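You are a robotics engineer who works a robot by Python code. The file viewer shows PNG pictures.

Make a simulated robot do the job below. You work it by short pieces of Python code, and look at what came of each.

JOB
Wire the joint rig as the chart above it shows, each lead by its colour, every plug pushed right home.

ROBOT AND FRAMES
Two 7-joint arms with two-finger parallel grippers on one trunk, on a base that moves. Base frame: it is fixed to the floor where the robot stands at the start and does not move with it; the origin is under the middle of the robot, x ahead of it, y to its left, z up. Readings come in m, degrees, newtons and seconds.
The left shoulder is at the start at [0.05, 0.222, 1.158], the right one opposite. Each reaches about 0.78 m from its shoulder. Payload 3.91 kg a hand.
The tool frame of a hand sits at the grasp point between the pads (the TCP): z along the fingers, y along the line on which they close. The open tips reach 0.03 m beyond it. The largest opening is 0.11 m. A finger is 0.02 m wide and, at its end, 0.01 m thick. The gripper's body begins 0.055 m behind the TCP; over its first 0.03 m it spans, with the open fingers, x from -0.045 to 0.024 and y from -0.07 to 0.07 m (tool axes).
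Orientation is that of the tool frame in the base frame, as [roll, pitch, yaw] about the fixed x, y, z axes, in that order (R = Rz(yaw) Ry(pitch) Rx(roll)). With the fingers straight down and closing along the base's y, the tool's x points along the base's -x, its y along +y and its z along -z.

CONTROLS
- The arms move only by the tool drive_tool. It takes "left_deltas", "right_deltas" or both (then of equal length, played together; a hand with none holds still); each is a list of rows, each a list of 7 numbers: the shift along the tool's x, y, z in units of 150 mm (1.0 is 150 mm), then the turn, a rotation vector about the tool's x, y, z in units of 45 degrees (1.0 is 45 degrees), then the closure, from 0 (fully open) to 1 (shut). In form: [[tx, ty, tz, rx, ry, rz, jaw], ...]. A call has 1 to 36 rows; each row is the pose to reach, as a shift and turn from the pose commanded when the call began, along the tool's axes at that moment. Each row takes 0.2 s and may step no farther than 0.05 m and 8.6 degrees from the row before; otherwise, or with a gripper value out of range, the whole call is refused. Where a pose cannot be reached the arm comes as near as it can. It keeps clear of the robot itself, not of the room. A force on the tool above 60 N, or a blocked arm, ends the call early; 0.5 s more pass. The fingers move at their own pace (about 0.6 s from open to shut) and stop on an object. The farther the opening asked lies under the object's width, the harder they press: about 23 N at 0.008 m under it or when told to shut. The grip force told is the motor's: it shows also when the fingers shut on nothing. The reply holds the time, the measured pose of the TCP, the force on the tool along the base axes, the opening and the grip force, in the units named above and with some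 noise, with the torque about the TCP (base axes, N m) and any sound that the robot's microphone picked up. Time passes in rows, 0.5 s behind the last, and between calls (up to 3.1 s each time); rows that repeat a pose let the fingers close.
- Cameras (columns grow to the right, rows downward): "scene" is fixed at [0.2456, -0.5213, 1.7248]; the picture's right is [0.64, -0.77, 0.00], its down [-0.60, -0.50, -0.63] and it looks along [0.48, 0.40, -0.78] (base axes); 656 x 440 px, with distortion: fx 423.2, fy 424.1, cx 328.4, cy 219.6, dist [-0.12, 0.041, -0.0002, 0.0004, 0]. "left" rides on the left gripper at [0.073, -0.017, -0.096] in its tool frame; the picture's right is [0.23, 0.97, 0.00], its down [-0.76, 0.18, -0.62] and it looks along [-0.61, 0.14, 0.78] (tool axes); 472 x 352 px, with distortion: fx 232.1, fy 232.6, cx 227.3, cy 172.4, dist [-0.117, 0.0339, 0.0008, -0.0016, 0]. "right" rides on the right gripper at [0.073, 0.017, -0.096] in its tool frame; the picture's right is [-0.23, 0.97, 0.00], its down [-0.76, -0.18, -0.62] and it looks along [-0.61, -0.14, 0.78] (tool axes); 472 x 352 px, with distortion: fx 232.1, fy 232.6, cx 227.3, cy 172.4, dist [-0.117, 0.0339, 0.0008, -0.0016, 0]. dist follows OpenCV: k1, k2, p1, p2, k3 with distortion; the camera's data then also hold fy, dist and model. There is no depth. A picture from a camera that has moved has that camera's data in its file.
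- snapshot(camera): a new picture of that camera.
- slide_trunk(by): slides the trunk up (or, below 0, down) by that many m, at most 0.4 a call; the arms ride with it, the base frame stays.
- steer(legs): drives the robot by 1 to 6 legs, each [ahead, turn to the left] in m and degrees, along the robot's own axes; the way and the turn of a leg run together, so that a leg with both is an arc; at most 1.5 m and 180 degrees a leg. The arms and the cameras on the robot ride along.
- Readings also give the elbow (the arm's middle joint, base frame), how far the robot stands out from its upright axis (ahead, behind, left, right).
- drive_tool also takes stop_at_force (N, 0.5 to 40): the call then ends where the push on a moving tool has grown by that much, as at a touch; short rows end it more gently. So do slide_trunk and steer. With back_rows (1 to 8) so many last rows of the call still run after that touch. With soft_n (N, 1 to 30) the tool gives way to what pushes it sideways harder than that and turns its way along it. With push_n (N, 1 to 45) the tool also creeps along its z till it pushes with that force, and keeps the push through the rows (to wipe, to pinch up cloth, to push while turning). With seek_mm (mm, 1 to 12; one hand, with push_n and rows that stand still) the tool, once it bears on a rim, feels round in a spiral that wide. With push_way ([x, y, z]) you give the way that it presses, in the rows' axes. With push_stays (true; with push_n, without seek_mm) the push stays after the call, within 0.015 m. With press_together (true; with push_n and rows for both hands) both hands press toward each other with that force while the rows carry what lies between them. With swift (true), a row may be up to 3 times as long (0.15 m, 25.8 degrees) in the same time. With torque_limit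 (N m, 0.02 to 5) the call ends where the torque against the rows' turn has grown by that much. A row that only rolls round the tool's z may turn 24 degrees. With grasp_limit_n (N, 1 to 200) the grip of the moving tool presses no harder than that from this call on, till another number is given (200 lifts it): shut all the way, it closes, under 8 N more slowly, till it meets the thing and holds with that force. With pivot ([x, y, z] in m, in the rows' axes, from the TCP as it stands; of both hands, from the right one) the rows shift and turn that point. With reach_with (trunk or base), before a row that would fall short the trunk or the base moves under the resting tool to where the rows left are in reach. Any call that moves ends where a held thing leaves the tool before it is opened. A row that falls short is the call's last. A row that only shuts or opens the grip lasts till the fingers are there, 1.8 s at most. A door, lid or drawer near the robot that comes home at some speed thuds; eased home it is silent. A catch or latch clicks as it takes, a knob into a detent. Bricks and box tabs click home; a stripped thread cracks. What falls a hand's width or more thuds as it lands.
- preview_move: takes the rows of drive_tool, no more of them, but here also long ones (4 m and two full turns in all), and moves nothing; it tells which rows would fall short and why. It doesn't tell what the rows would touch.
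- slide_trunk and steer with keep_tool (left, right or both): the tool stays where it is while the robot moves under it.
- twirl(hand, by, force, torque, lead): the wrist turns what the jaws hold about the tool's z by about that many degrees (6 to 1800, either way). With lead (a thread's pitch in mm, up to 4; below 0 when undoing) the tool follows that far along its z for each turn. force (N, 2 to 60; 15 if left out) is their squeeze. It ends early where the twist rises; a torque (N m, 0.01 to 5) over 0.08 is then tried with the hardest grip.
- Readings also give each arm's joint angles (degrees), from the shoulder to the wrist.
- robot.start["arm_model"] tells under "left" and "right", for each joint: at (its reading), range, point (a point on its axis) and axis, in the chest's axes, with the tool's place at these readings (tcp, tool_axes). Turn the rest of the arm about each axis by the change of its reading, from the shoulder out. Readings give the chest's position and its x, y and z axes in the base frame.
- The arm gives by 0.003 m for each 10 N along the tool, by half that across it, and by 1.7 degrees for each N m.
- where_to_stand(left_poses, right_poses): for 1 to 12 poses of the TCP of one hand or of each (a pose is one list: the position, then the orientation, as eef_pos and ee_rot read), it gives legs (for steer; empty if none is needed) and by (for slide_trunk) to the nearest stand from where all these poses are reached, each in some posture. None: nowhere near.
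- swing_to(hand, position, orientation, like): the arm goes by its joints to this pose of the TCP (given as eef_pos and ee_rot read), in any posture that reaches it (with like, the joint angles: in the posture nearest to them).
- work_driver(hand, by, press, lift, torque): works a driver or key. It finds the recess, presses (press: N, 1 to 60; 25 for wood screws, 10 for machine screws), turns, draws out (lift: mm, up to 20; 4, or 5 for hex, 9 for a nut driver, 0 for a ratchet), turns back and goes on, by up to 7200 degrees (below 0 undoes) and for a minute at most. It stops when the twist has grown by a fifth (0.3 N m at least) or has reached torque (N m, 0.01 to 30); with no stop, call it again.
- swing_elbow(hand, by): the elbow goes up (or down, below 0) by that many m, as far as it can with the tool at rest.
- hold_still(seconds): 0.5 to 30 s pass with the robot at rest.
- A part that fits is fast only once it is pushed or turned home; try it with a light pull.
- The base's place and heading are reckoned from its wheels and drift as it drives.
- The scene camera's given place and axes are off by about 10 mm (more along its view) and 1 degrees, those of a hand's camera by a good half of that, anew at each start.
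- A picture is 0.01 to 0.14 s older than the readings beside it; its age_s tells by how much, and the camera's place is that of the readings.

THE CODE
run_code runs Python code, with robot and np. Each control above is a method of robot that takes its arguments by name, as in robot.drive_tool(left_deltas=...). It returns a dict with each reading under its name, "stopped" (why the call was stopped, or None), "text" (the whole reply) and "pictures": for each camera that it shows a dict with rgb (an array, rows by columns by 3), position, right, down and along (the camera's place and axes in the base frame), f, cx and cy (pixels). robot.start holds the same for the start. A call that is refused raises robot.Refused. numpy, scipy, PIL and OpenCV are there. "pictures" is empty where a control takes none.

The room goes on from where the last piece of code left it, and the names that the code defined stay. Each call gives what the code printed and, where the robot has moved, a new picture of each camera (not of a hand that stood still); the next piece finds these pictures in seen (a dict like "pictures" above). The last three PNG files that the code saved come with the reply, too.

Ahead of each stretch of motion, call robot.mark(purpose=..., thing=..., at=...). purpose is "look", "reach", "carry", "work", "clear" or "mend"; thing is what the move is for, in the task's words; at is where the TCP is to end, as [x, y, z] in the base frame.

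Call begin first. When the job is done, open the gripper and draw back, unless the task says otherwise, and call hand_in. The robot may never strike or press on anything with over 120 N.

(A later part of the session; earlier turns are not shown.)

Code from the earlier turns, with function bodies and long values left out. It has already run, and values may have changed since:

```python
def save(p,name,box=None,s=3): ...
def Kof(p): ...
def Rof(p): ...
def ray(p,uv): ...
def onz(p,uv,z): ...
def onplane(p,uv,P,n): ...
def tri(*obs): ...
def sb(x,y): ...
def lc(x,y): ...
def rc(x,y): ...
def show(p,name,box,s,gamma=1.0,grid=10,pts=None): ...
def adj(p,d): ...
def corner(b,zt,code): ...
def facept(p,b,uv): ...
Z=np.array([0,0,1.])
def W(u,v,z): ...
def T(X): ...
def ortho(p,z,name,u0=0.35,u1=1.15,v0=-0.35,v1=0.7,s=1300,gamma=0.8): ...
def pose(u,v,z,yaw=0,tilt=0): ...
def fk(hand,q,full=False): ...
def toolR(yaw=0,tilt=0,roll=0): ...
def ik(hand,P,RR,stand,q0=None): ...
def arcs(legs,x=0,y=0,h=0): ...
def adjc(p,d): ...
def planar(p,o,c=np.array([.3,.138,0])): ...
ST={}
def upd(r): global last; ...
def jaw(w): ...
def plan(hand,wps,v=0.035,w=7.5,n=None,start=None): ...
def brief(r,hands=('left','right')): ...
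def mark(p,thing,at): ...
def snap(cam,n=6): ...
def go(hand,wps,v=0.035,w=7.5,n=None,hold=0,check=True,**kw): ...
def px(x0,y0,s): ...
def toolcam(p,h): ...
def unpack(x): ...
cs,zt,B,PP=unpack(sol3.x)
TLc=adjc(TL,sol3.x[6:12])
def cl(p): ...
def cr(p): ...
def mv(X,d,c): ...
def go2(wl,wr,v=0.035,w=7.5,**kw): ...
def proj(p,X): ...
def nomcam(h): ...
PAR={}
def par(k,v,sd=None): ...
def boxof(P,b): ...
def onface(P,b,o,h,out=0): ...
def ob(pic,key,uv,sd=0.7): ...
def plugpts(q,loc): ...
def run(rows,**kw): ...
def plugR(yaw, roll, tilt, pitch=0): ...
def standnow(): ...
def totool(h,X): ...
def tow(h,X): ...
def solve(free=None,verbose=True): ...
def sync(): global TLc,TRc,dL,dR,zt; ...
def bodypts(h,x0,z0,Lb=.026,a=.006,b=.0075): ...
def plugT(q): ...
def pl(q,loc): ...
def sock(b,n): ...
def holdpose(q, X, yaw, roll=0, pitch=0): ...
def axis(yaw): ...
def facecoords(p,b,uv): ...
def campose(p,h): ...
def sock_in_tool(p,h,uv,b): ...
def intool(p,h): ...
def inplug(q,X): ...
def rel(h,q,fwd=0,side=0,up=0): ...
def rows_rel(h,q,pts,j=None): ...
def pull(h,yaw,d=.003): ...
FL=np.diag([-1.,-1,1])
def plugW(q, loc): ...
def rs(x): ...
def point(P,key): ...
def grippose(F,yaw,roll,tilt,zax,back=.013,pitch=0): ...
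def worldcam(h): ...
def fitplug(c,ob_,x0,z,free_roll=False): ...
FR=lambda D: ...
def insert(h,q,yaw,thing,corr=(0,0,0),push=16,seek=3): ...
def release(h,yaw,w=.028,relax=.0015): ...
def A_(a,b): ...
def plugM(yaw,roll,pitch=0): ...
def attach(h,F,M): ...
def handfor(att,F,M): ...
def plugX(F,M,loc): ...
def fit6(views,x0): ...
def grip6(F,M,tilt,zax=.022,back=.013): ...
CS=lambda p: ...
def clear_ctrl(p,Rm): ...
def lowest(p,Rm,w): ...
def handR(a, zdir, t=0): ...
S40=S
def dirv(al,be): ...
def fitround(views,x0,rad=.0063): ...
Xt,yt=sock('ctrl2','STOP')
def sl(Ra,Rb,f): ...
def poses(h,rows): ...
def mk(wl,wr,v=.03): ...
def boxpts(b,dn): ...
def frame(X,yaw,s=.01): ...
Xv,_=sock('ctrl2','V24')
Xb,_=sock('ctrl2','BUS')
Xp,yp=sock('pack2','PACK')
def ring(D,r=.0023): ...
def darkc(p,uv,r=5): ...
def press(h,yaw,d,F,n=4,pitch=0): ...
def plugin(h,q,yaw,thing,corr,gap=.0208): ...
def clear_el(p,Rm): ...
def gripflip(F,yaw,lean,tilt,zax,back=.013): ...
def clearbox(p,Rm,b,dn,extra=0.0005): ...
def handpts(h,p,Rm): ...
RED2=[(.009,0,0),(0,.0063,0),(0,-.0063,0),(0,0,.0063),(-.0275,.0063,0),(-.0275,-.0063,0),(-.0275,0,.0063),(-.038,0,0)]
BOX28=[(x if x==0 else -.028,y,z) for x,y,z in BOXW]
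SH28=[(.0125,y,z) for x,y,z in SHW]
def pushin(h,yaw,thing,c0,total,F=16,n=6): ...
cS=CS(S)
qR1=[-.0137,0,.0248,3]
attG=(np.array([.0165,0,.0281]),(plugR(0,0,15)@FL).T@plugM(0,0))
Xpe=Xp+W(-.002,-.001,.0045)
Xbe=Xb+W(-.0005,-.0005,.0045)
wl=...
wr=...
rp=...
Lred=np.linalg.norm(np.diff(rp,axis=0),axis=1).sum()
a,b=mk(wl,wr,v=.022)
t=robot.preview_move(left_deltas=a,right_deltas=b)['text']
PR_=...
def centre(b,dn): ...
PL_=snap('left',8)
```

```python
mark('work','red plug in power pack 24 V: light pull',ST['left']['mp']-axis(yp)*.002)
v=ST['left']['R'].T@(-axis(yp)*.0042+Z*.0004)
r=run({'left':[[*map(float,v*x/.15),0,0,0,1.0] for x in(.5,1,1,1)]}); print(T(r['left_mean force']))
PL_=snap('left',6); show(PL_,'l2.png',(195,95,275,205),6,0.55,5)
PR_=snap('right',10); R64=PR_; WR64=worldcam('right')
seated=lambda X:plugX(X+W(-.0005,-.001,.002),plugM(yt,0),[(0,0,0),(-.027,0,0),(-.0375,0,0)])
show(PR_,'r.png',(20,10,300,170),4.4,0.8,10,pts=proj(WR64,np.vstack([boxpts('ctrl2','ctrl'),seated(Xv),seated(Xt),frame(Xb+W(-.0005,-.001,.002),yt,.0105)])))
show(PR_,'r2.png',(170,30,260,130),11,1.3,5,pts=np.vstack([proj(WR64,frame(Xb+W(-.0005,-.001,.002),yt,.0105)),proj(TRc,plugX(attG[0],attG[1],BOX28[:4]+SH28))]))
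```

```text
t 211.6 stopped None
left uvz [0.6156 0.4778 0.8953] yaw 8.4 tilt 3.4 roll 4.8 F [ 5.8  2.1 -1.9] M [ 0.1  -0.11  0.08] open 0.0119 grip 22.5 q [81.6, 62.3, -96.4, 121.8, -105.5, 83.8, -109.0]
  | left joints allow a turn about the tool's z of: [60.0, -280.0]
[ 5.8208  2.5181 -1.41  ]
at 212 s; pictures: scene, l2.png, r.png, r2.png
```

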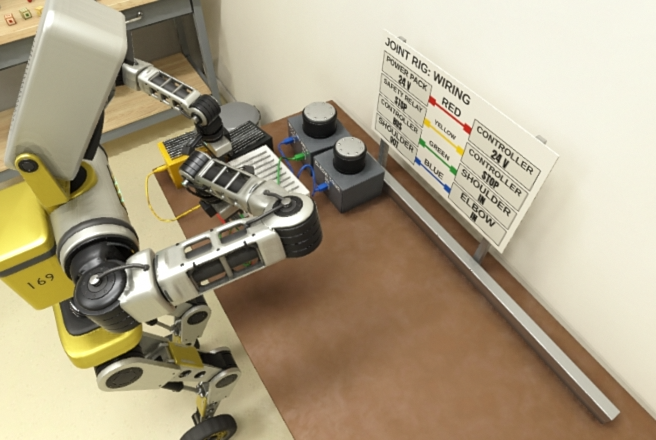

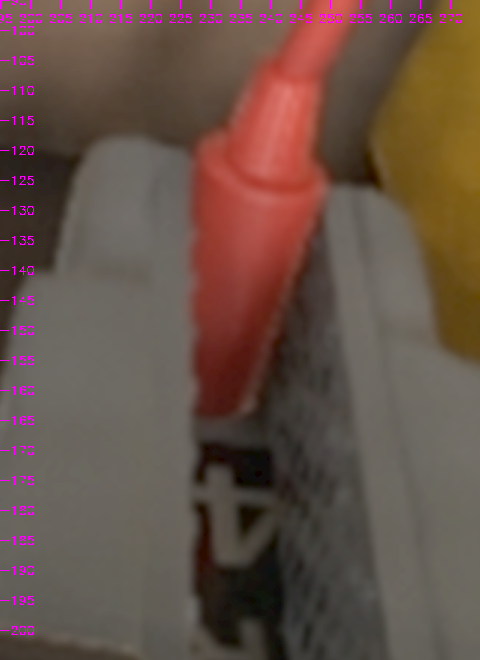

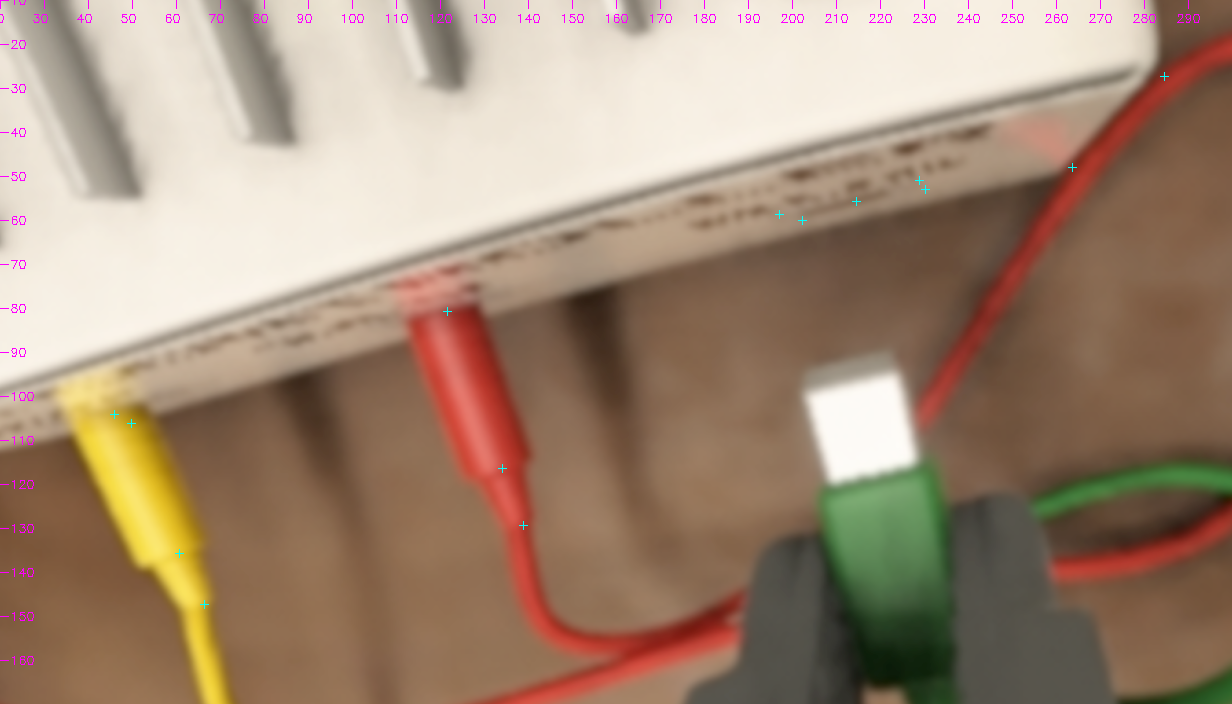

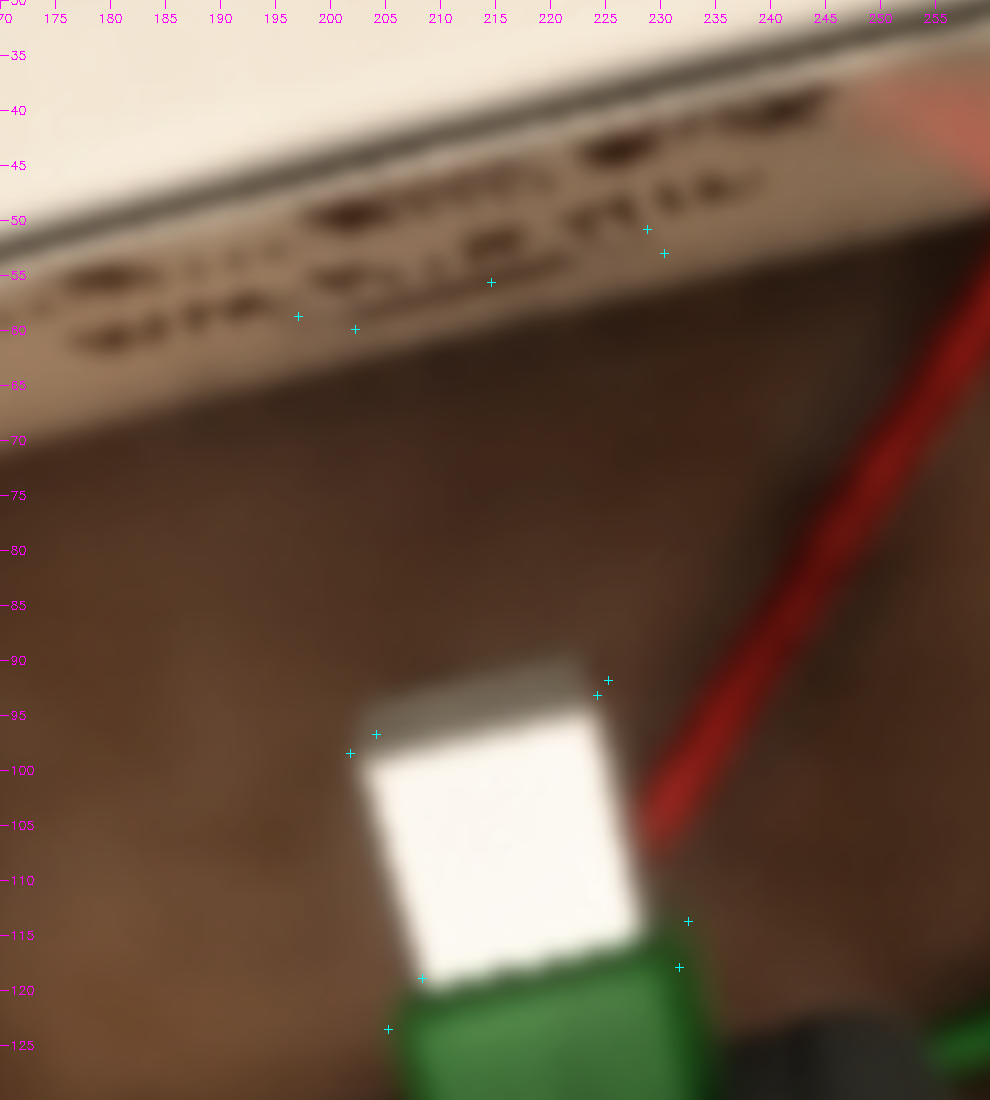

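```python
mark('clear','red plug in power pack 24 V',ST['left']['mp'])
release('left',yp,.019,.002)
Xbe=Xb+W(-.0005,.0004,.0045)
p0,R0=ST['left']['mp'].copy(),ST['left']['mR'].copy(); ST['left']['p'],ST['left']['R']=p0,R0
wl=[(p0-R0[:,2]*.035-axis(yp)*.003,R0,None),(W(.59,.47,.99),plugR(-3,2,10),jaw(.03)),(W(.545,.47,1.06),plugR(-35,-5,25),jaw(.06))]
pr_,Rr_=handfor(attG,Xbe-axis(yt)*.0215,plugM(yt,0))
wr=[(pr_,Rr_,None)]
a=plan('left',wl,v=.022); b=plan('right',wr,v=.012); b+=[b[-1]]*(len(a)-len(b))
t=robot.preview_move(left_deltas=a,right_deltas=b)['text']; print(t)
if t.startswith('every'):
    mark('carry','green plug to controller BUS',pr_)
    r=run({'left':a,'right':b})
    PL_=snap('left',10); PR_=snap('right',8); L65=PL_; R65=PR_
    show(PL_,'l.png',(0,0,472,352),2.2,0.8,20)
    show(PR_,'r.png',(0,0,472,352),2.2,0.8,20)
    show(PR_,'r2.png',(170,50,260,150),10,1.0,5,pts=np.vstack([proj(worldcam('right'),frame(Xbe,yt,.0105)),proj(TRc,plugX(attG[0],attG[1],BOX28[:4]+SH28))]))
```

```text
t 212.1 stopped None
left uvz [0.6143 0.4765 0.8949] yaw 8.5 tilt 2.9 roll 5.1 F [-0.4 -0.  -0.1] M [ 0.03 -0.02  0.  ] open 0.0188 grip 0.0 q [81.6, 61.8, -96.5, 121.5, -105.2, 84.2, -108.9]
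  | left joints allow a turn about the tool's z of: [60.0, -280.0]
every row is in reach
t 215.3 stopped None
left uvz [0.545  0.4722 1.0612] yaw -32.9 tilt 25.1 roll -5.1 F [ 0.1  0.1 -0.5] M [ 0.   -0.01  0.04] open 0.0599 grip 0.0 q [96.2, 92.4, -76.0, 143.7, -77.3, 76.6, -159.9]
right uvz [0.5701 0.2359 0.8952] yaw -176.1 tilt -14.9 roll -0.1 F [-0.5 -0.5 -0.3] M [0.02 0.01 0.  ] open 0.0139 grip 23.0 q [91.3, 10.4, -108.1, 117.7, -112.3, 77.4, 106.8]
  | left joints allow a turn about the tool's z of: [10.0, -330.0]
  | right joints allow a turn about the tool's z of: [90.0, -290.0]
at 215 s; pictures: scene, right, left, l.png, r.png, r2.png
```

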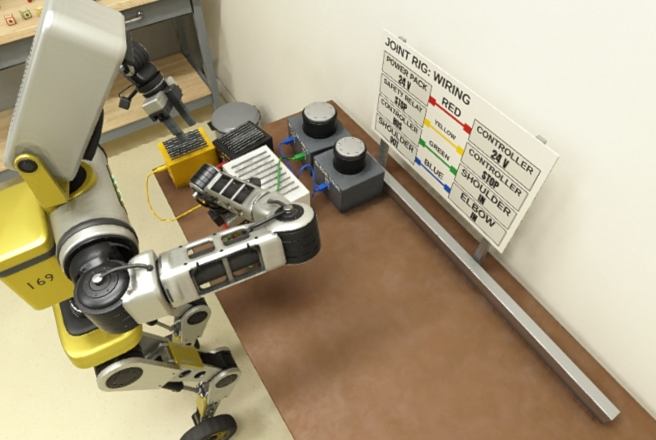

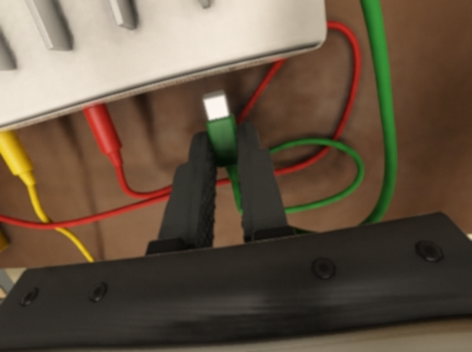

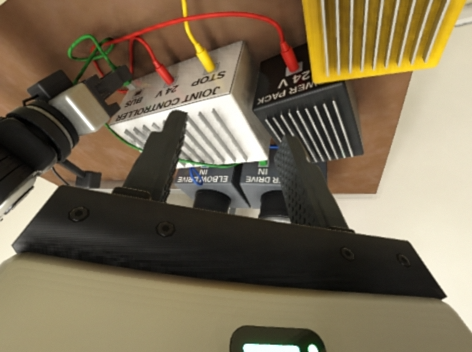

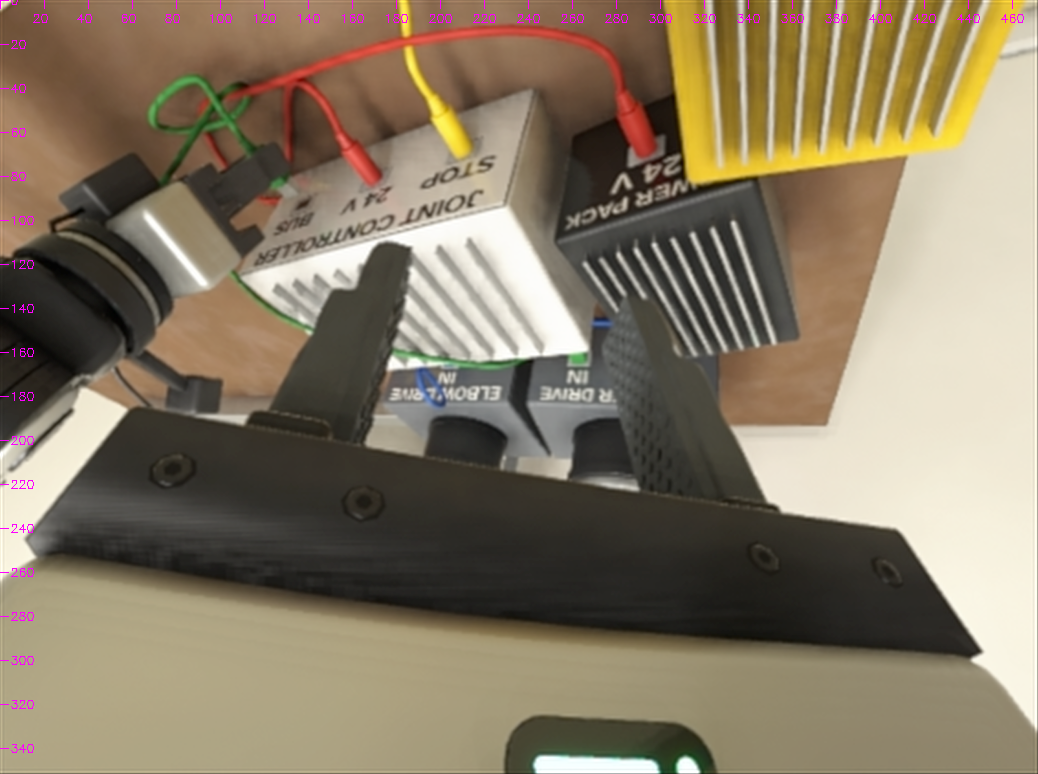

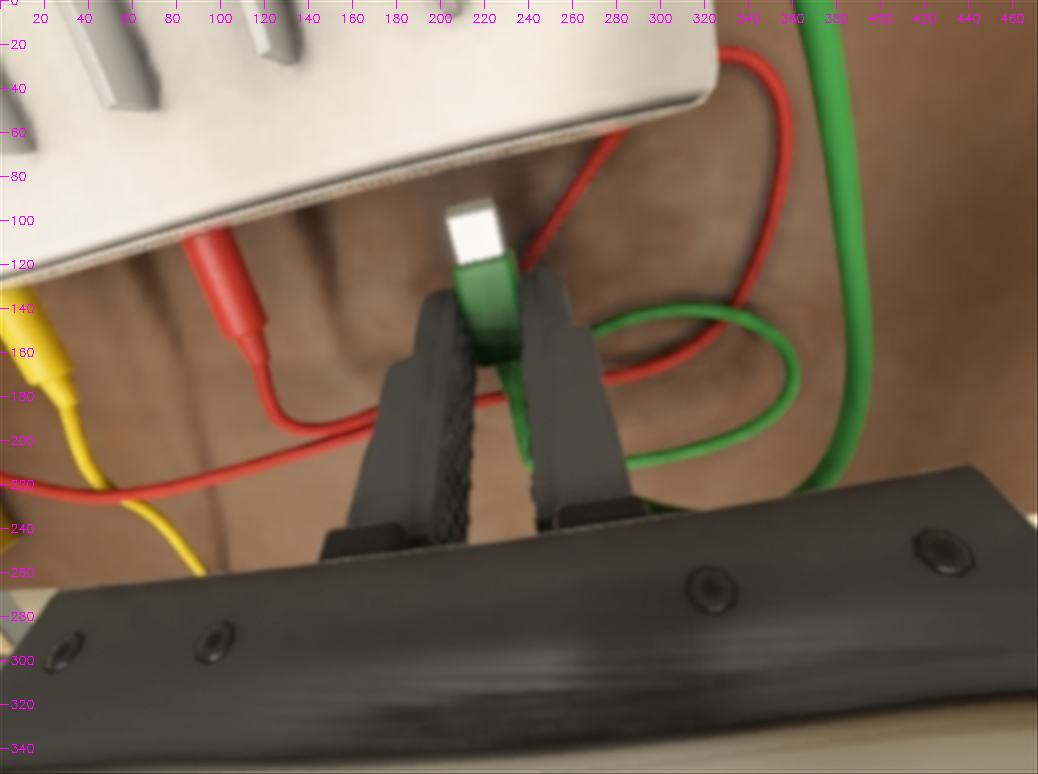

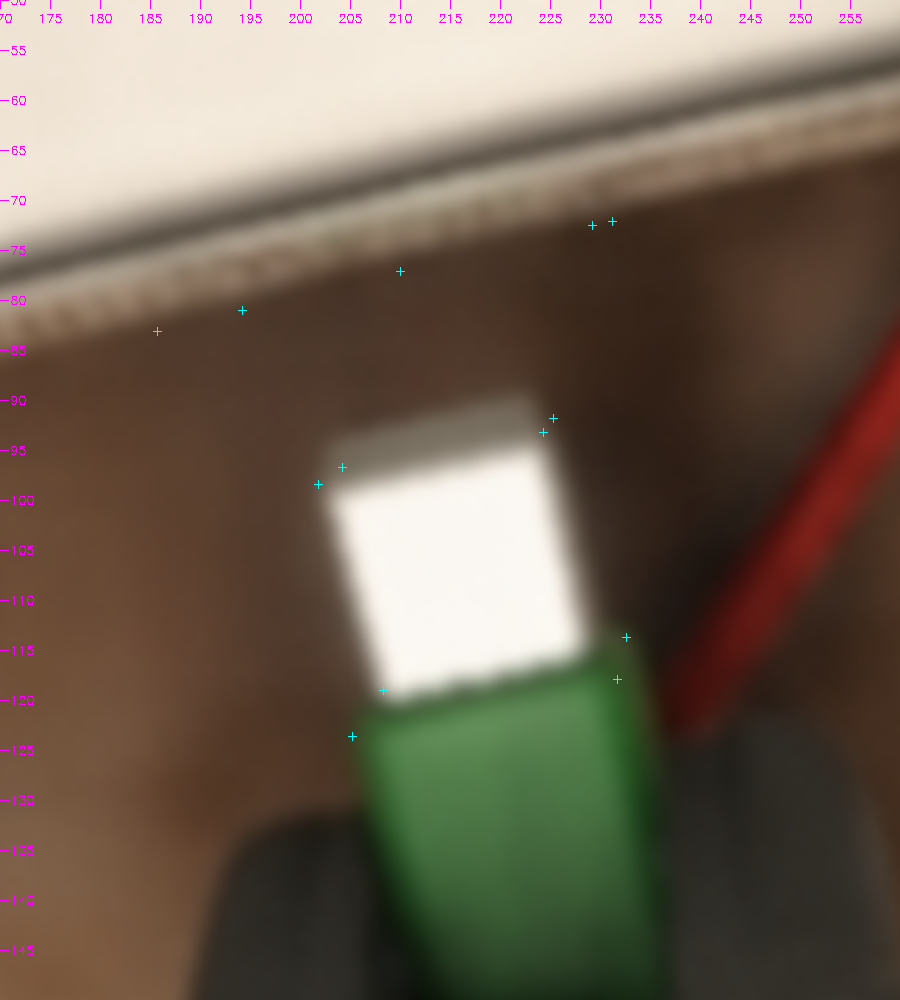

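```python
cL=cl(L65); cR=cr(R65); pr,Rr=campose(R65,'right')
tipc=plugX(attG[0],attG[1],[(.0125,0,.004),(.0125,.00585,.004),(.0125,-.00585,.004),(0,.007,.006),(0,-.007,.006),(.0215,0,0)])@Rr.T+pr
print(T(tipc[-1]),T(Xbe))
show(L65,'l.png',(112,62,157,107),22,0.9,5,pts=proj(cL,tipc))
show(L65,'l0.png',(112,62,157,107),22,0.9,5)
print(proj(cL,Xbe),proj(cL,Xb))
show(R65,'r.png',(0,85,140,195),7,0.8,10,pts=proj(worldcam('right'),np.vstack([seated(Xv+W(0,.0014,0)),seated(Xt+W(0,.0014,0))])))
```

```text
[0.6144 0.2386 0.872 ] [0.6149 0.2384 0.8724]
[[137.8867  93.4586]] [[138.9562  91.7832]]
at 215 s; pictures: l.png, l0.png, r.png
```

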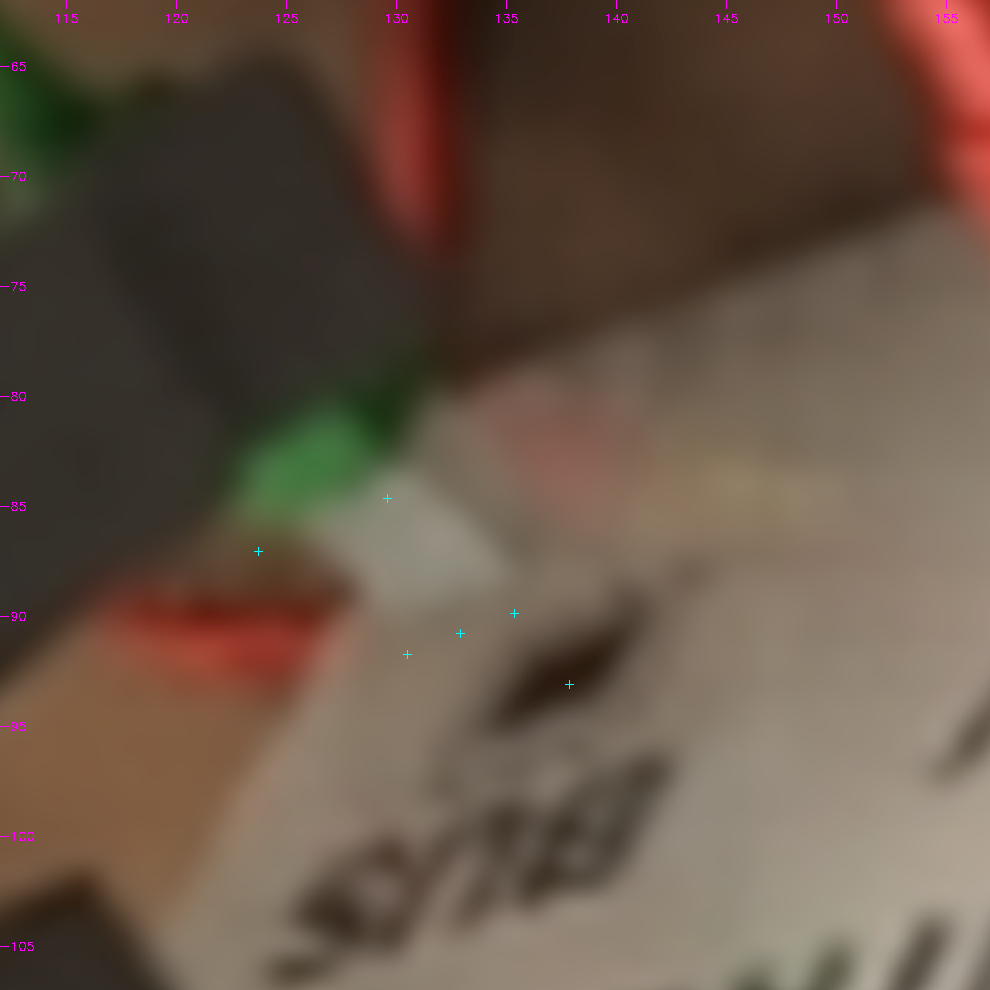

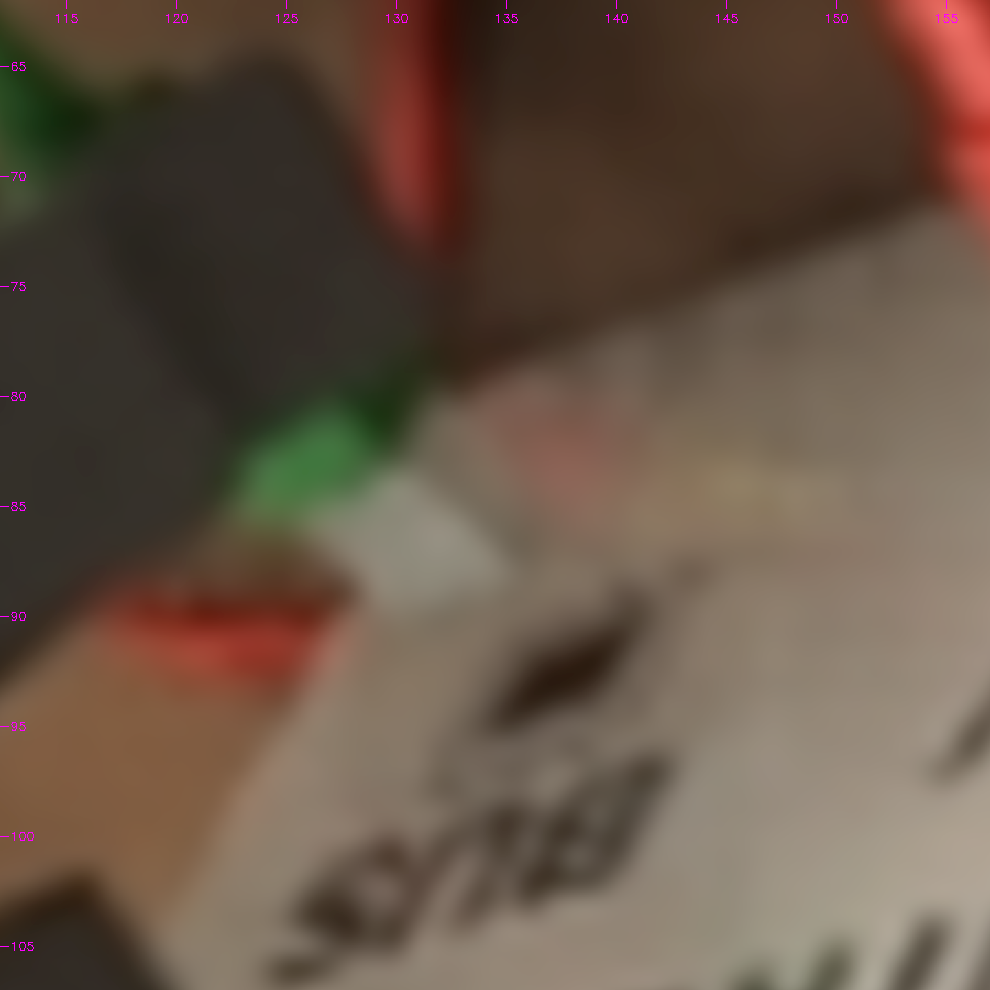

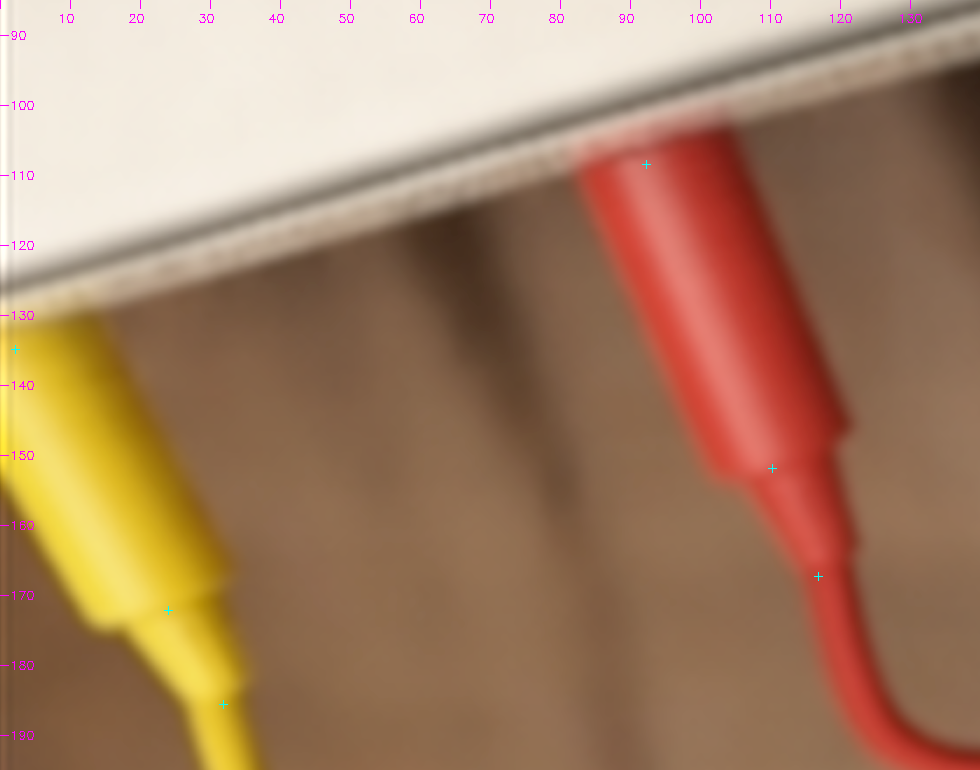

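```python
r=pushin('right',yt,'green plug into controller BUS',axis(yt+90)*-.0012+Z*.0008,.030,17,7)
PL_=snap('left',10); PR_=snap('right',6)
show(PL_,'l.png',(112,57,182,112),14,0.9,5)
show(PR_,'r.png',(0,0,472,352),2.2,0.8,20)
```

```text
t 217.1 stopped None
right uvz [0.5921 0.2377 0.896 ] yaw -176.0 tilt -13.8 roll 0.1 F [-13.7   0.    0.1] M [-0.03  0.33 -0.04] open 0.0139 grip 22.6 q [91.3, 11.2, -107.3, 112.9, -109.7, 76.0, 100.8]
  | right joints allow a turn about the tool's z of: [100.0, -280.0]
  | heard: snap
   far from aim right [-0.0081  0.0013 -0.    ]
went [0.022  0.0018 0.0008]
at 217 s; pictures: scene, right, l.png, r.png
```

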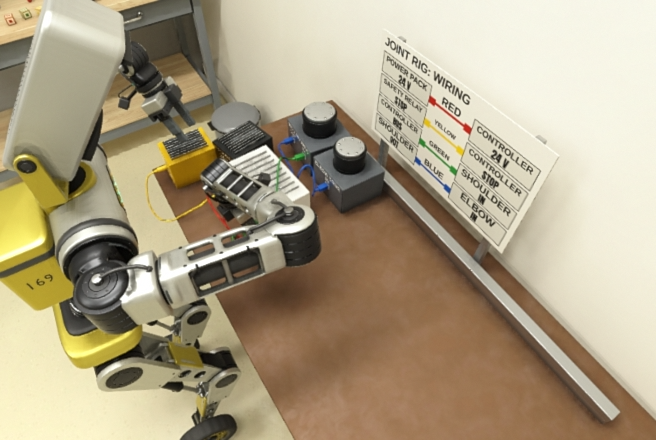

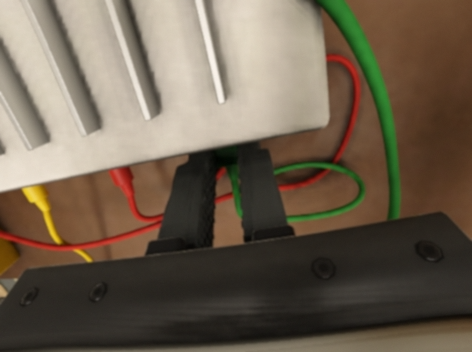

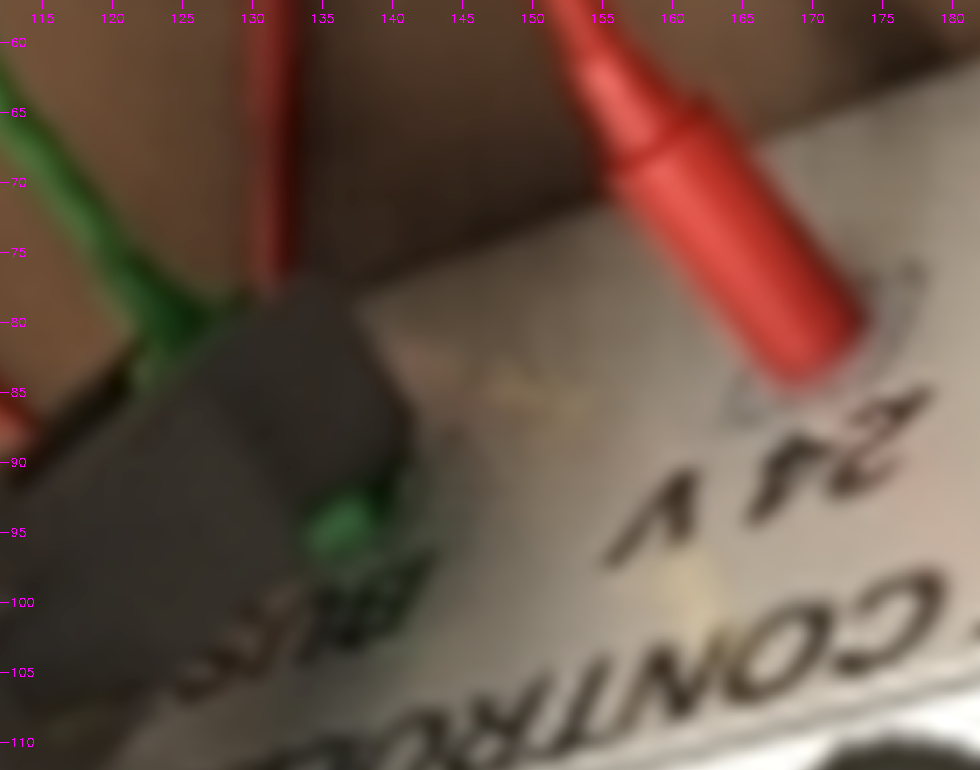

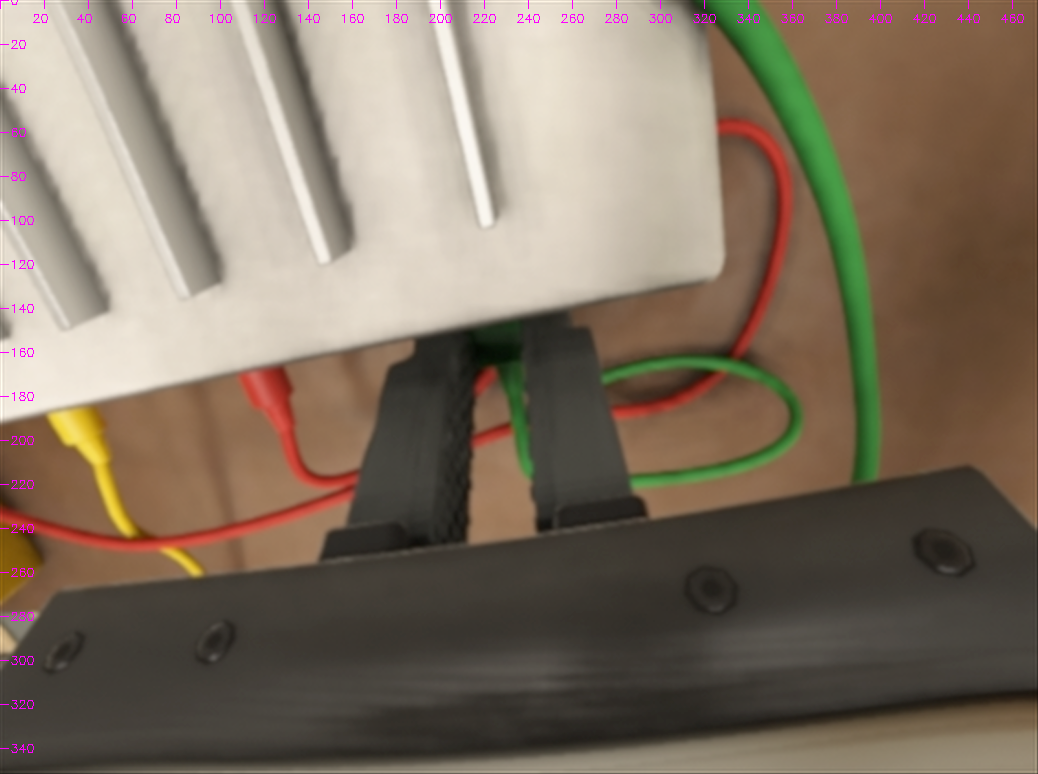

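```python
mark('work','green plug in controller BUS: light pull',ST['right']['mp']-axis(yt)*.002)
v=ST['right']['R'].T@(-axis(yt)*.0113)
r=run({'right':[[*map(float,v*x/.15),0,0,0,1.0] for x in(.5,1,1,1)]}); print(T(r['right_mean force']))
PL_=snap('left',8)
show(PL_,'l.png',(20,10,200,150),6,0.8,10)
```

```text
t 218.0 stopped None
right uvz [0.5913 0.2381 0.894 ] yaw -176.3 tilt -15.3 roll 0.0 F [ 4.6  2.  -2.5] M [ 0.03 -0.05  0.05] open 0.0139 grip 23.0 q [91.2, 11.0, -107.6, 114.1, -111.7, 76.6, 103.0]
  | right joints allow a turn about the tool's z of: [100.0, -280.0]
   far from aim right [ 0.0105  0.0012 -0.002 ]
[ 4.4368  2.1473 -2.14  ]
at 218 s; pictures: scene, l.png
```

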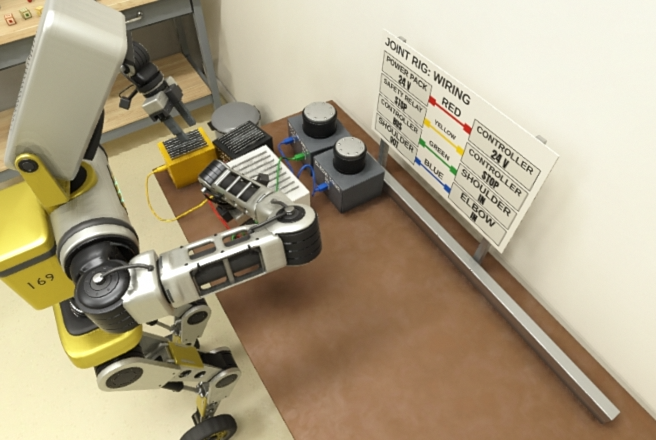

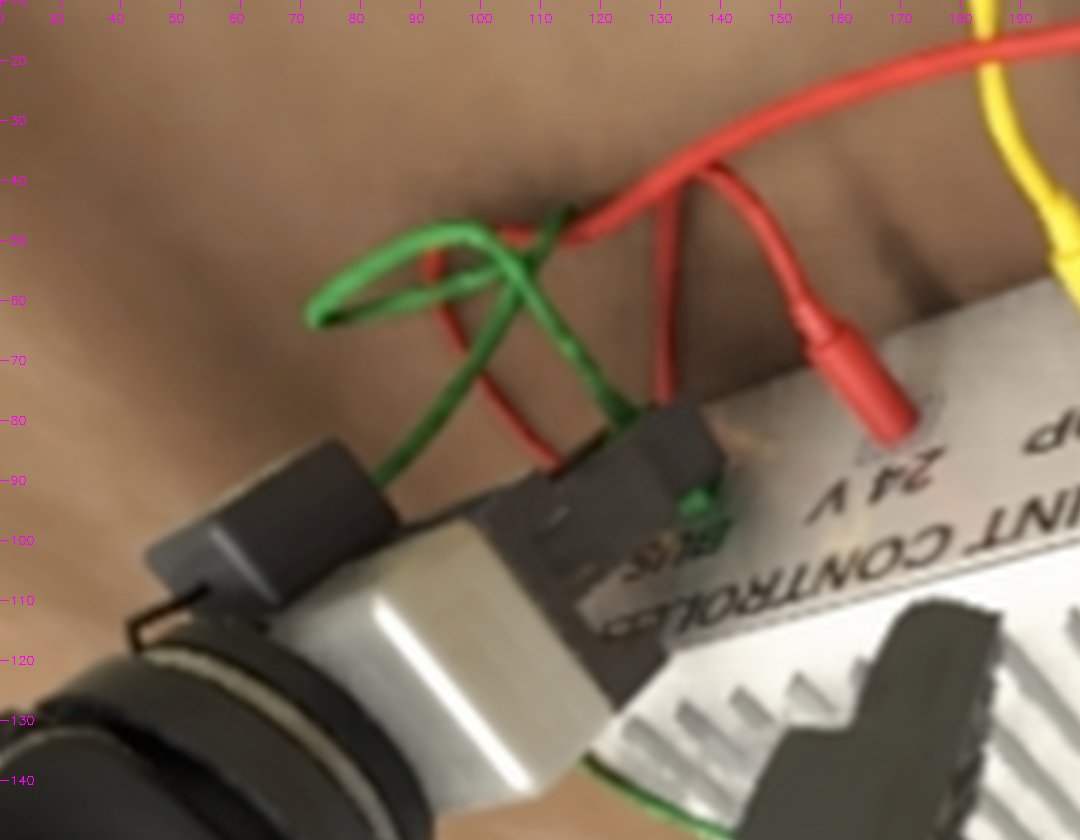

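```python
end=W(.56,-.13,1.10)
mark('clear','green plug in controller BUS',end)
release('right',yt,.028,.002)
p0,R0=ST['right']['mp'].copy(),ST['right']['mR'].copy(); ST['right']['p'],ST['right']['R']=p0,R0
wr=[(p0-R0[:,2]*.045,R0,None),(W(.565,.20,1.03),R0,jaw(.04)),(end,plugR(25,10,8)@FL,jaw(.07))]
r=go('right',wr,v=.028)
S=snap('scene',16); PL_=snap('left',12); PR_=snap('right',6)
show(S,'s.png',(135,90,395,310),4.2,0.8,20)
show(PL_,'l.png',(60,0,330,200),4.3,0.8,20)
show(PR_,'r.png',(0,0,472,352),2.2,0.8,20)
```

```text
t 218.6 stopped None
right uvz [0.5909 0.2366 0.8954] yaw -176.4 tilt -15.3 roll 0.0 F [-0.3  0.4  0. ] M [-0.01  0.02 -0.01] open 0.0279 grip 0.0 q [91.3, 11.1, -107.6, 114.3, -111.6, 76.7, 103.2]
  | right joints allow a turn about the tool's z of: [100.0, -280.0]
t 223.3 stopped None
right uvz [ 0.5623 -0.1308  1.1001] yaw -156.5 tilt -7.7 roll -10.3 F [-0.3 -0.2  1. ] M [0. 0. 0.] open 0.0698 grip 0.1 q [100.6, 86.8, -75.8, 116.6, -68.3, 102.6, 9.7]
  | right joints allow a turn about the tool's z of: [160.0, -180.0]
at 223 s; pictures: scene, right, s.png, l.png, r.png
```

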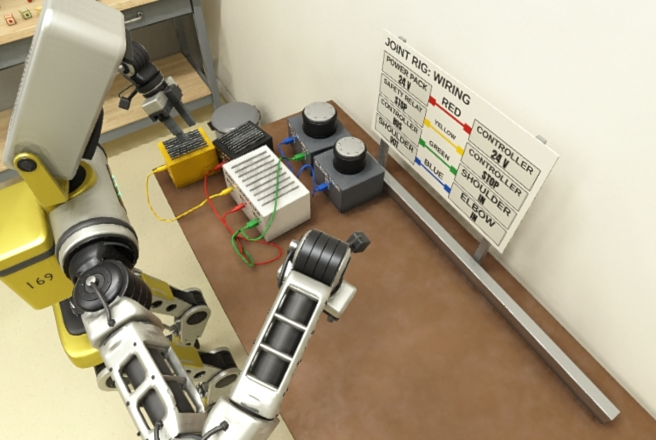

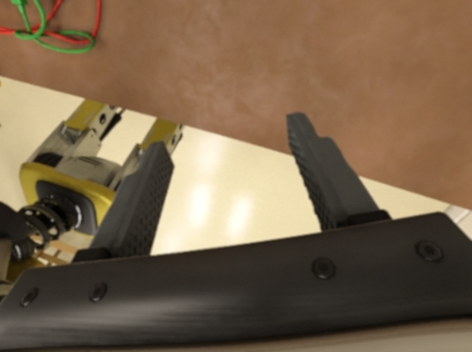

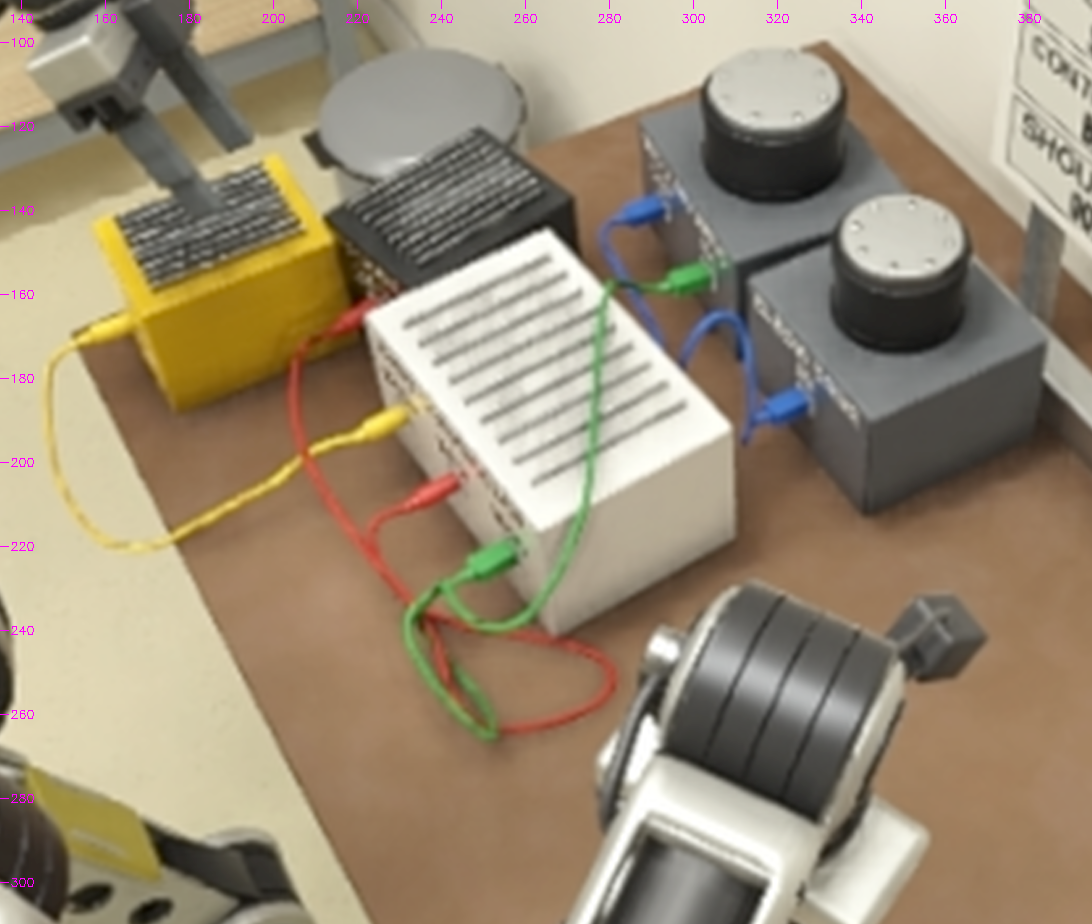

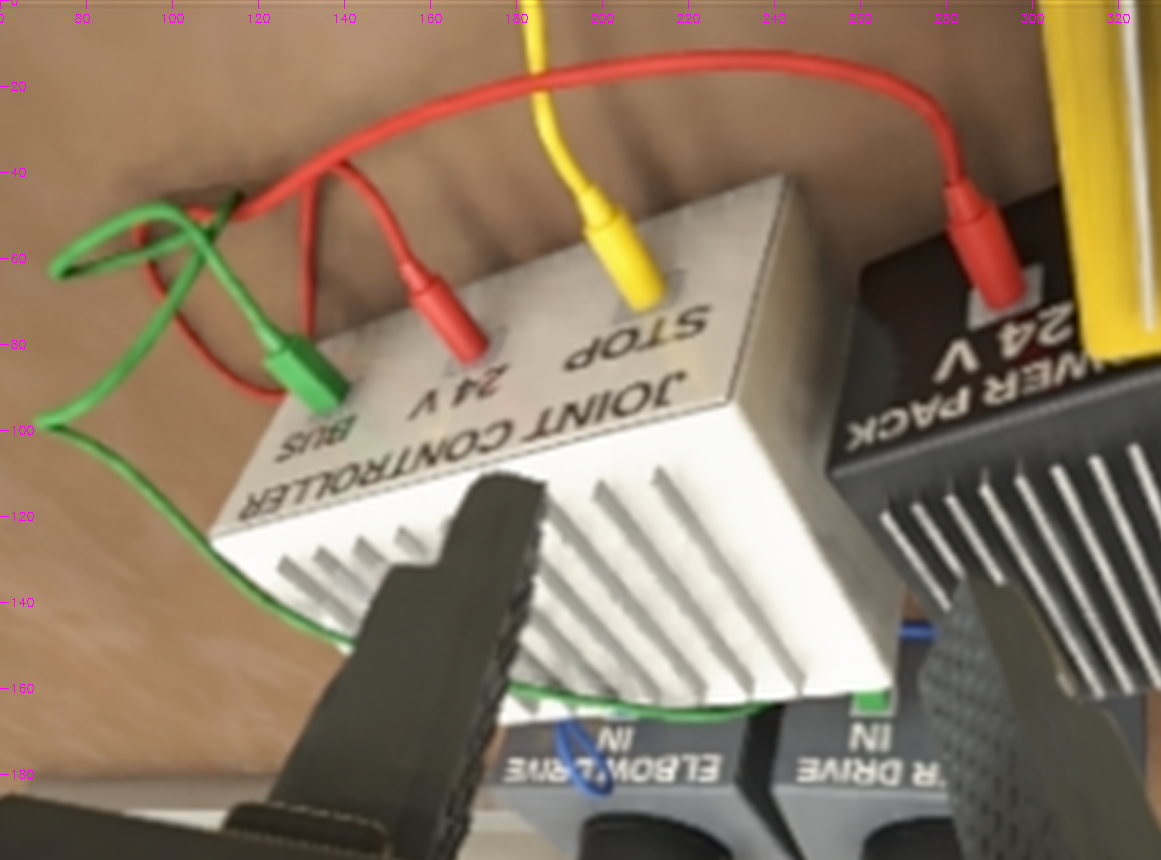

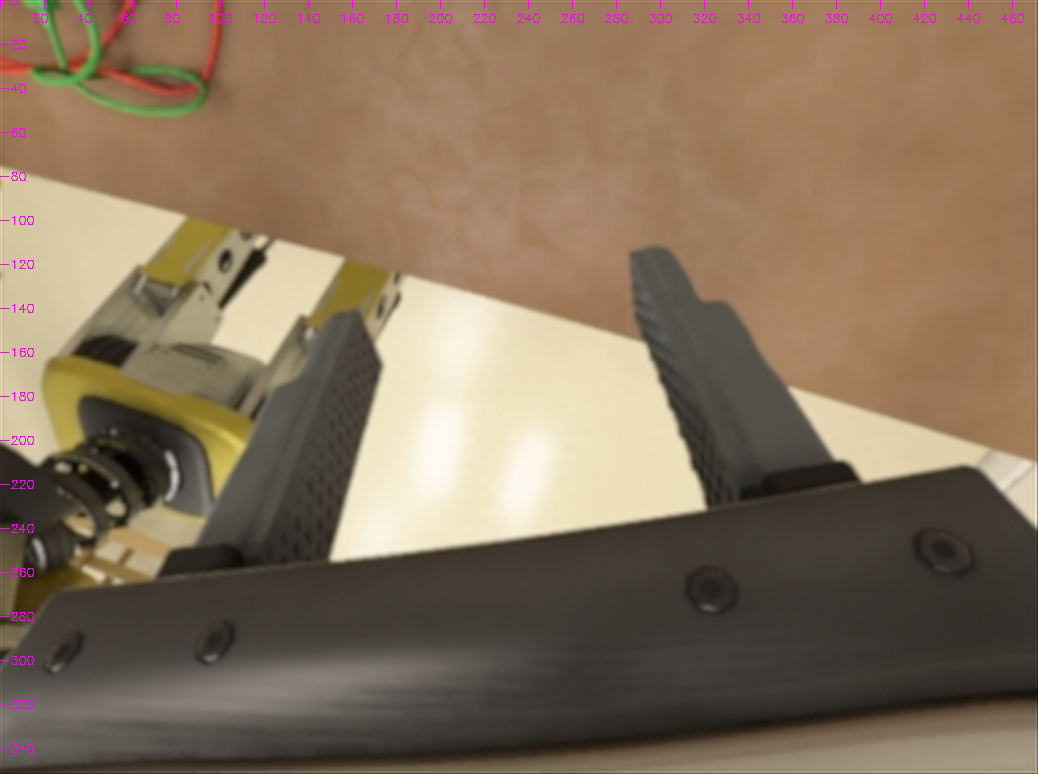

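```python
def cen(p,box,ch):
    x0,y0,x1,y1=box; im=p['rgb'][y0:y1,x0:x1].astype(float); o=[i for i in range(3) if i!=ch]; w=np.clip(im[...,ch]-im[...,o].max(2)-15,0,None); yy,xx=np.mgrid[y0:y1,x0:x1]; return (np.array([(w*xx).sum(),(w*yy).sum()])/w.sum()).round(2)
for n,box,ch in[('blue OUT',(282,134,298,146),2),('green IN',(291,150,308,162),1),('blue elbow',(315,180,331,193),2)]: print(n,cen(S40,box,ch),cen(S,box,ch))
def top(b,dn):
    x,y,a=PAR['pos_'+b]; w,d,h=PAR['dim_'+dn][:3]; e=np.array([np.cos(a),np.sin(a),0]); l=np.array([-np.sin(a),np.cos(a),0]); o=np.array([x,y,zt+h])
    return np.array([o+l*i*w+e*k*d for i in(0,1) for k in(0,1)])
show(S,'s.png',(140,90,395,250),4.4,0.8,0,pts=proj(CS(S),np.vstack([top('relay','relay'),top('pack2','pack'),top('ctrl2','ctrl'),top('sh2','sh'),top('el','el')])))
show(robot.start['pictures']['scene'],'s0.png',(140,90,395,250),4.4,0.8,0,pts=proj(CS(S),np.vstack([top('relay','relay'),top('pack','pack'),top('ctrl','ctrl'),top('sh','sh'),top('el','el')])))
show(S,'s1.png',(370,20,570,260),4,0.9,0)
```

```text
blue OUT [287.84 139.9 ] [288.08 139.85]
green IN [298.55 156.11] [298.69 156.07]
blue elbow [321.1  186.54] [321.2  186.48]
at 223 s; pictures: s.png, s0.png, s1.png
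```

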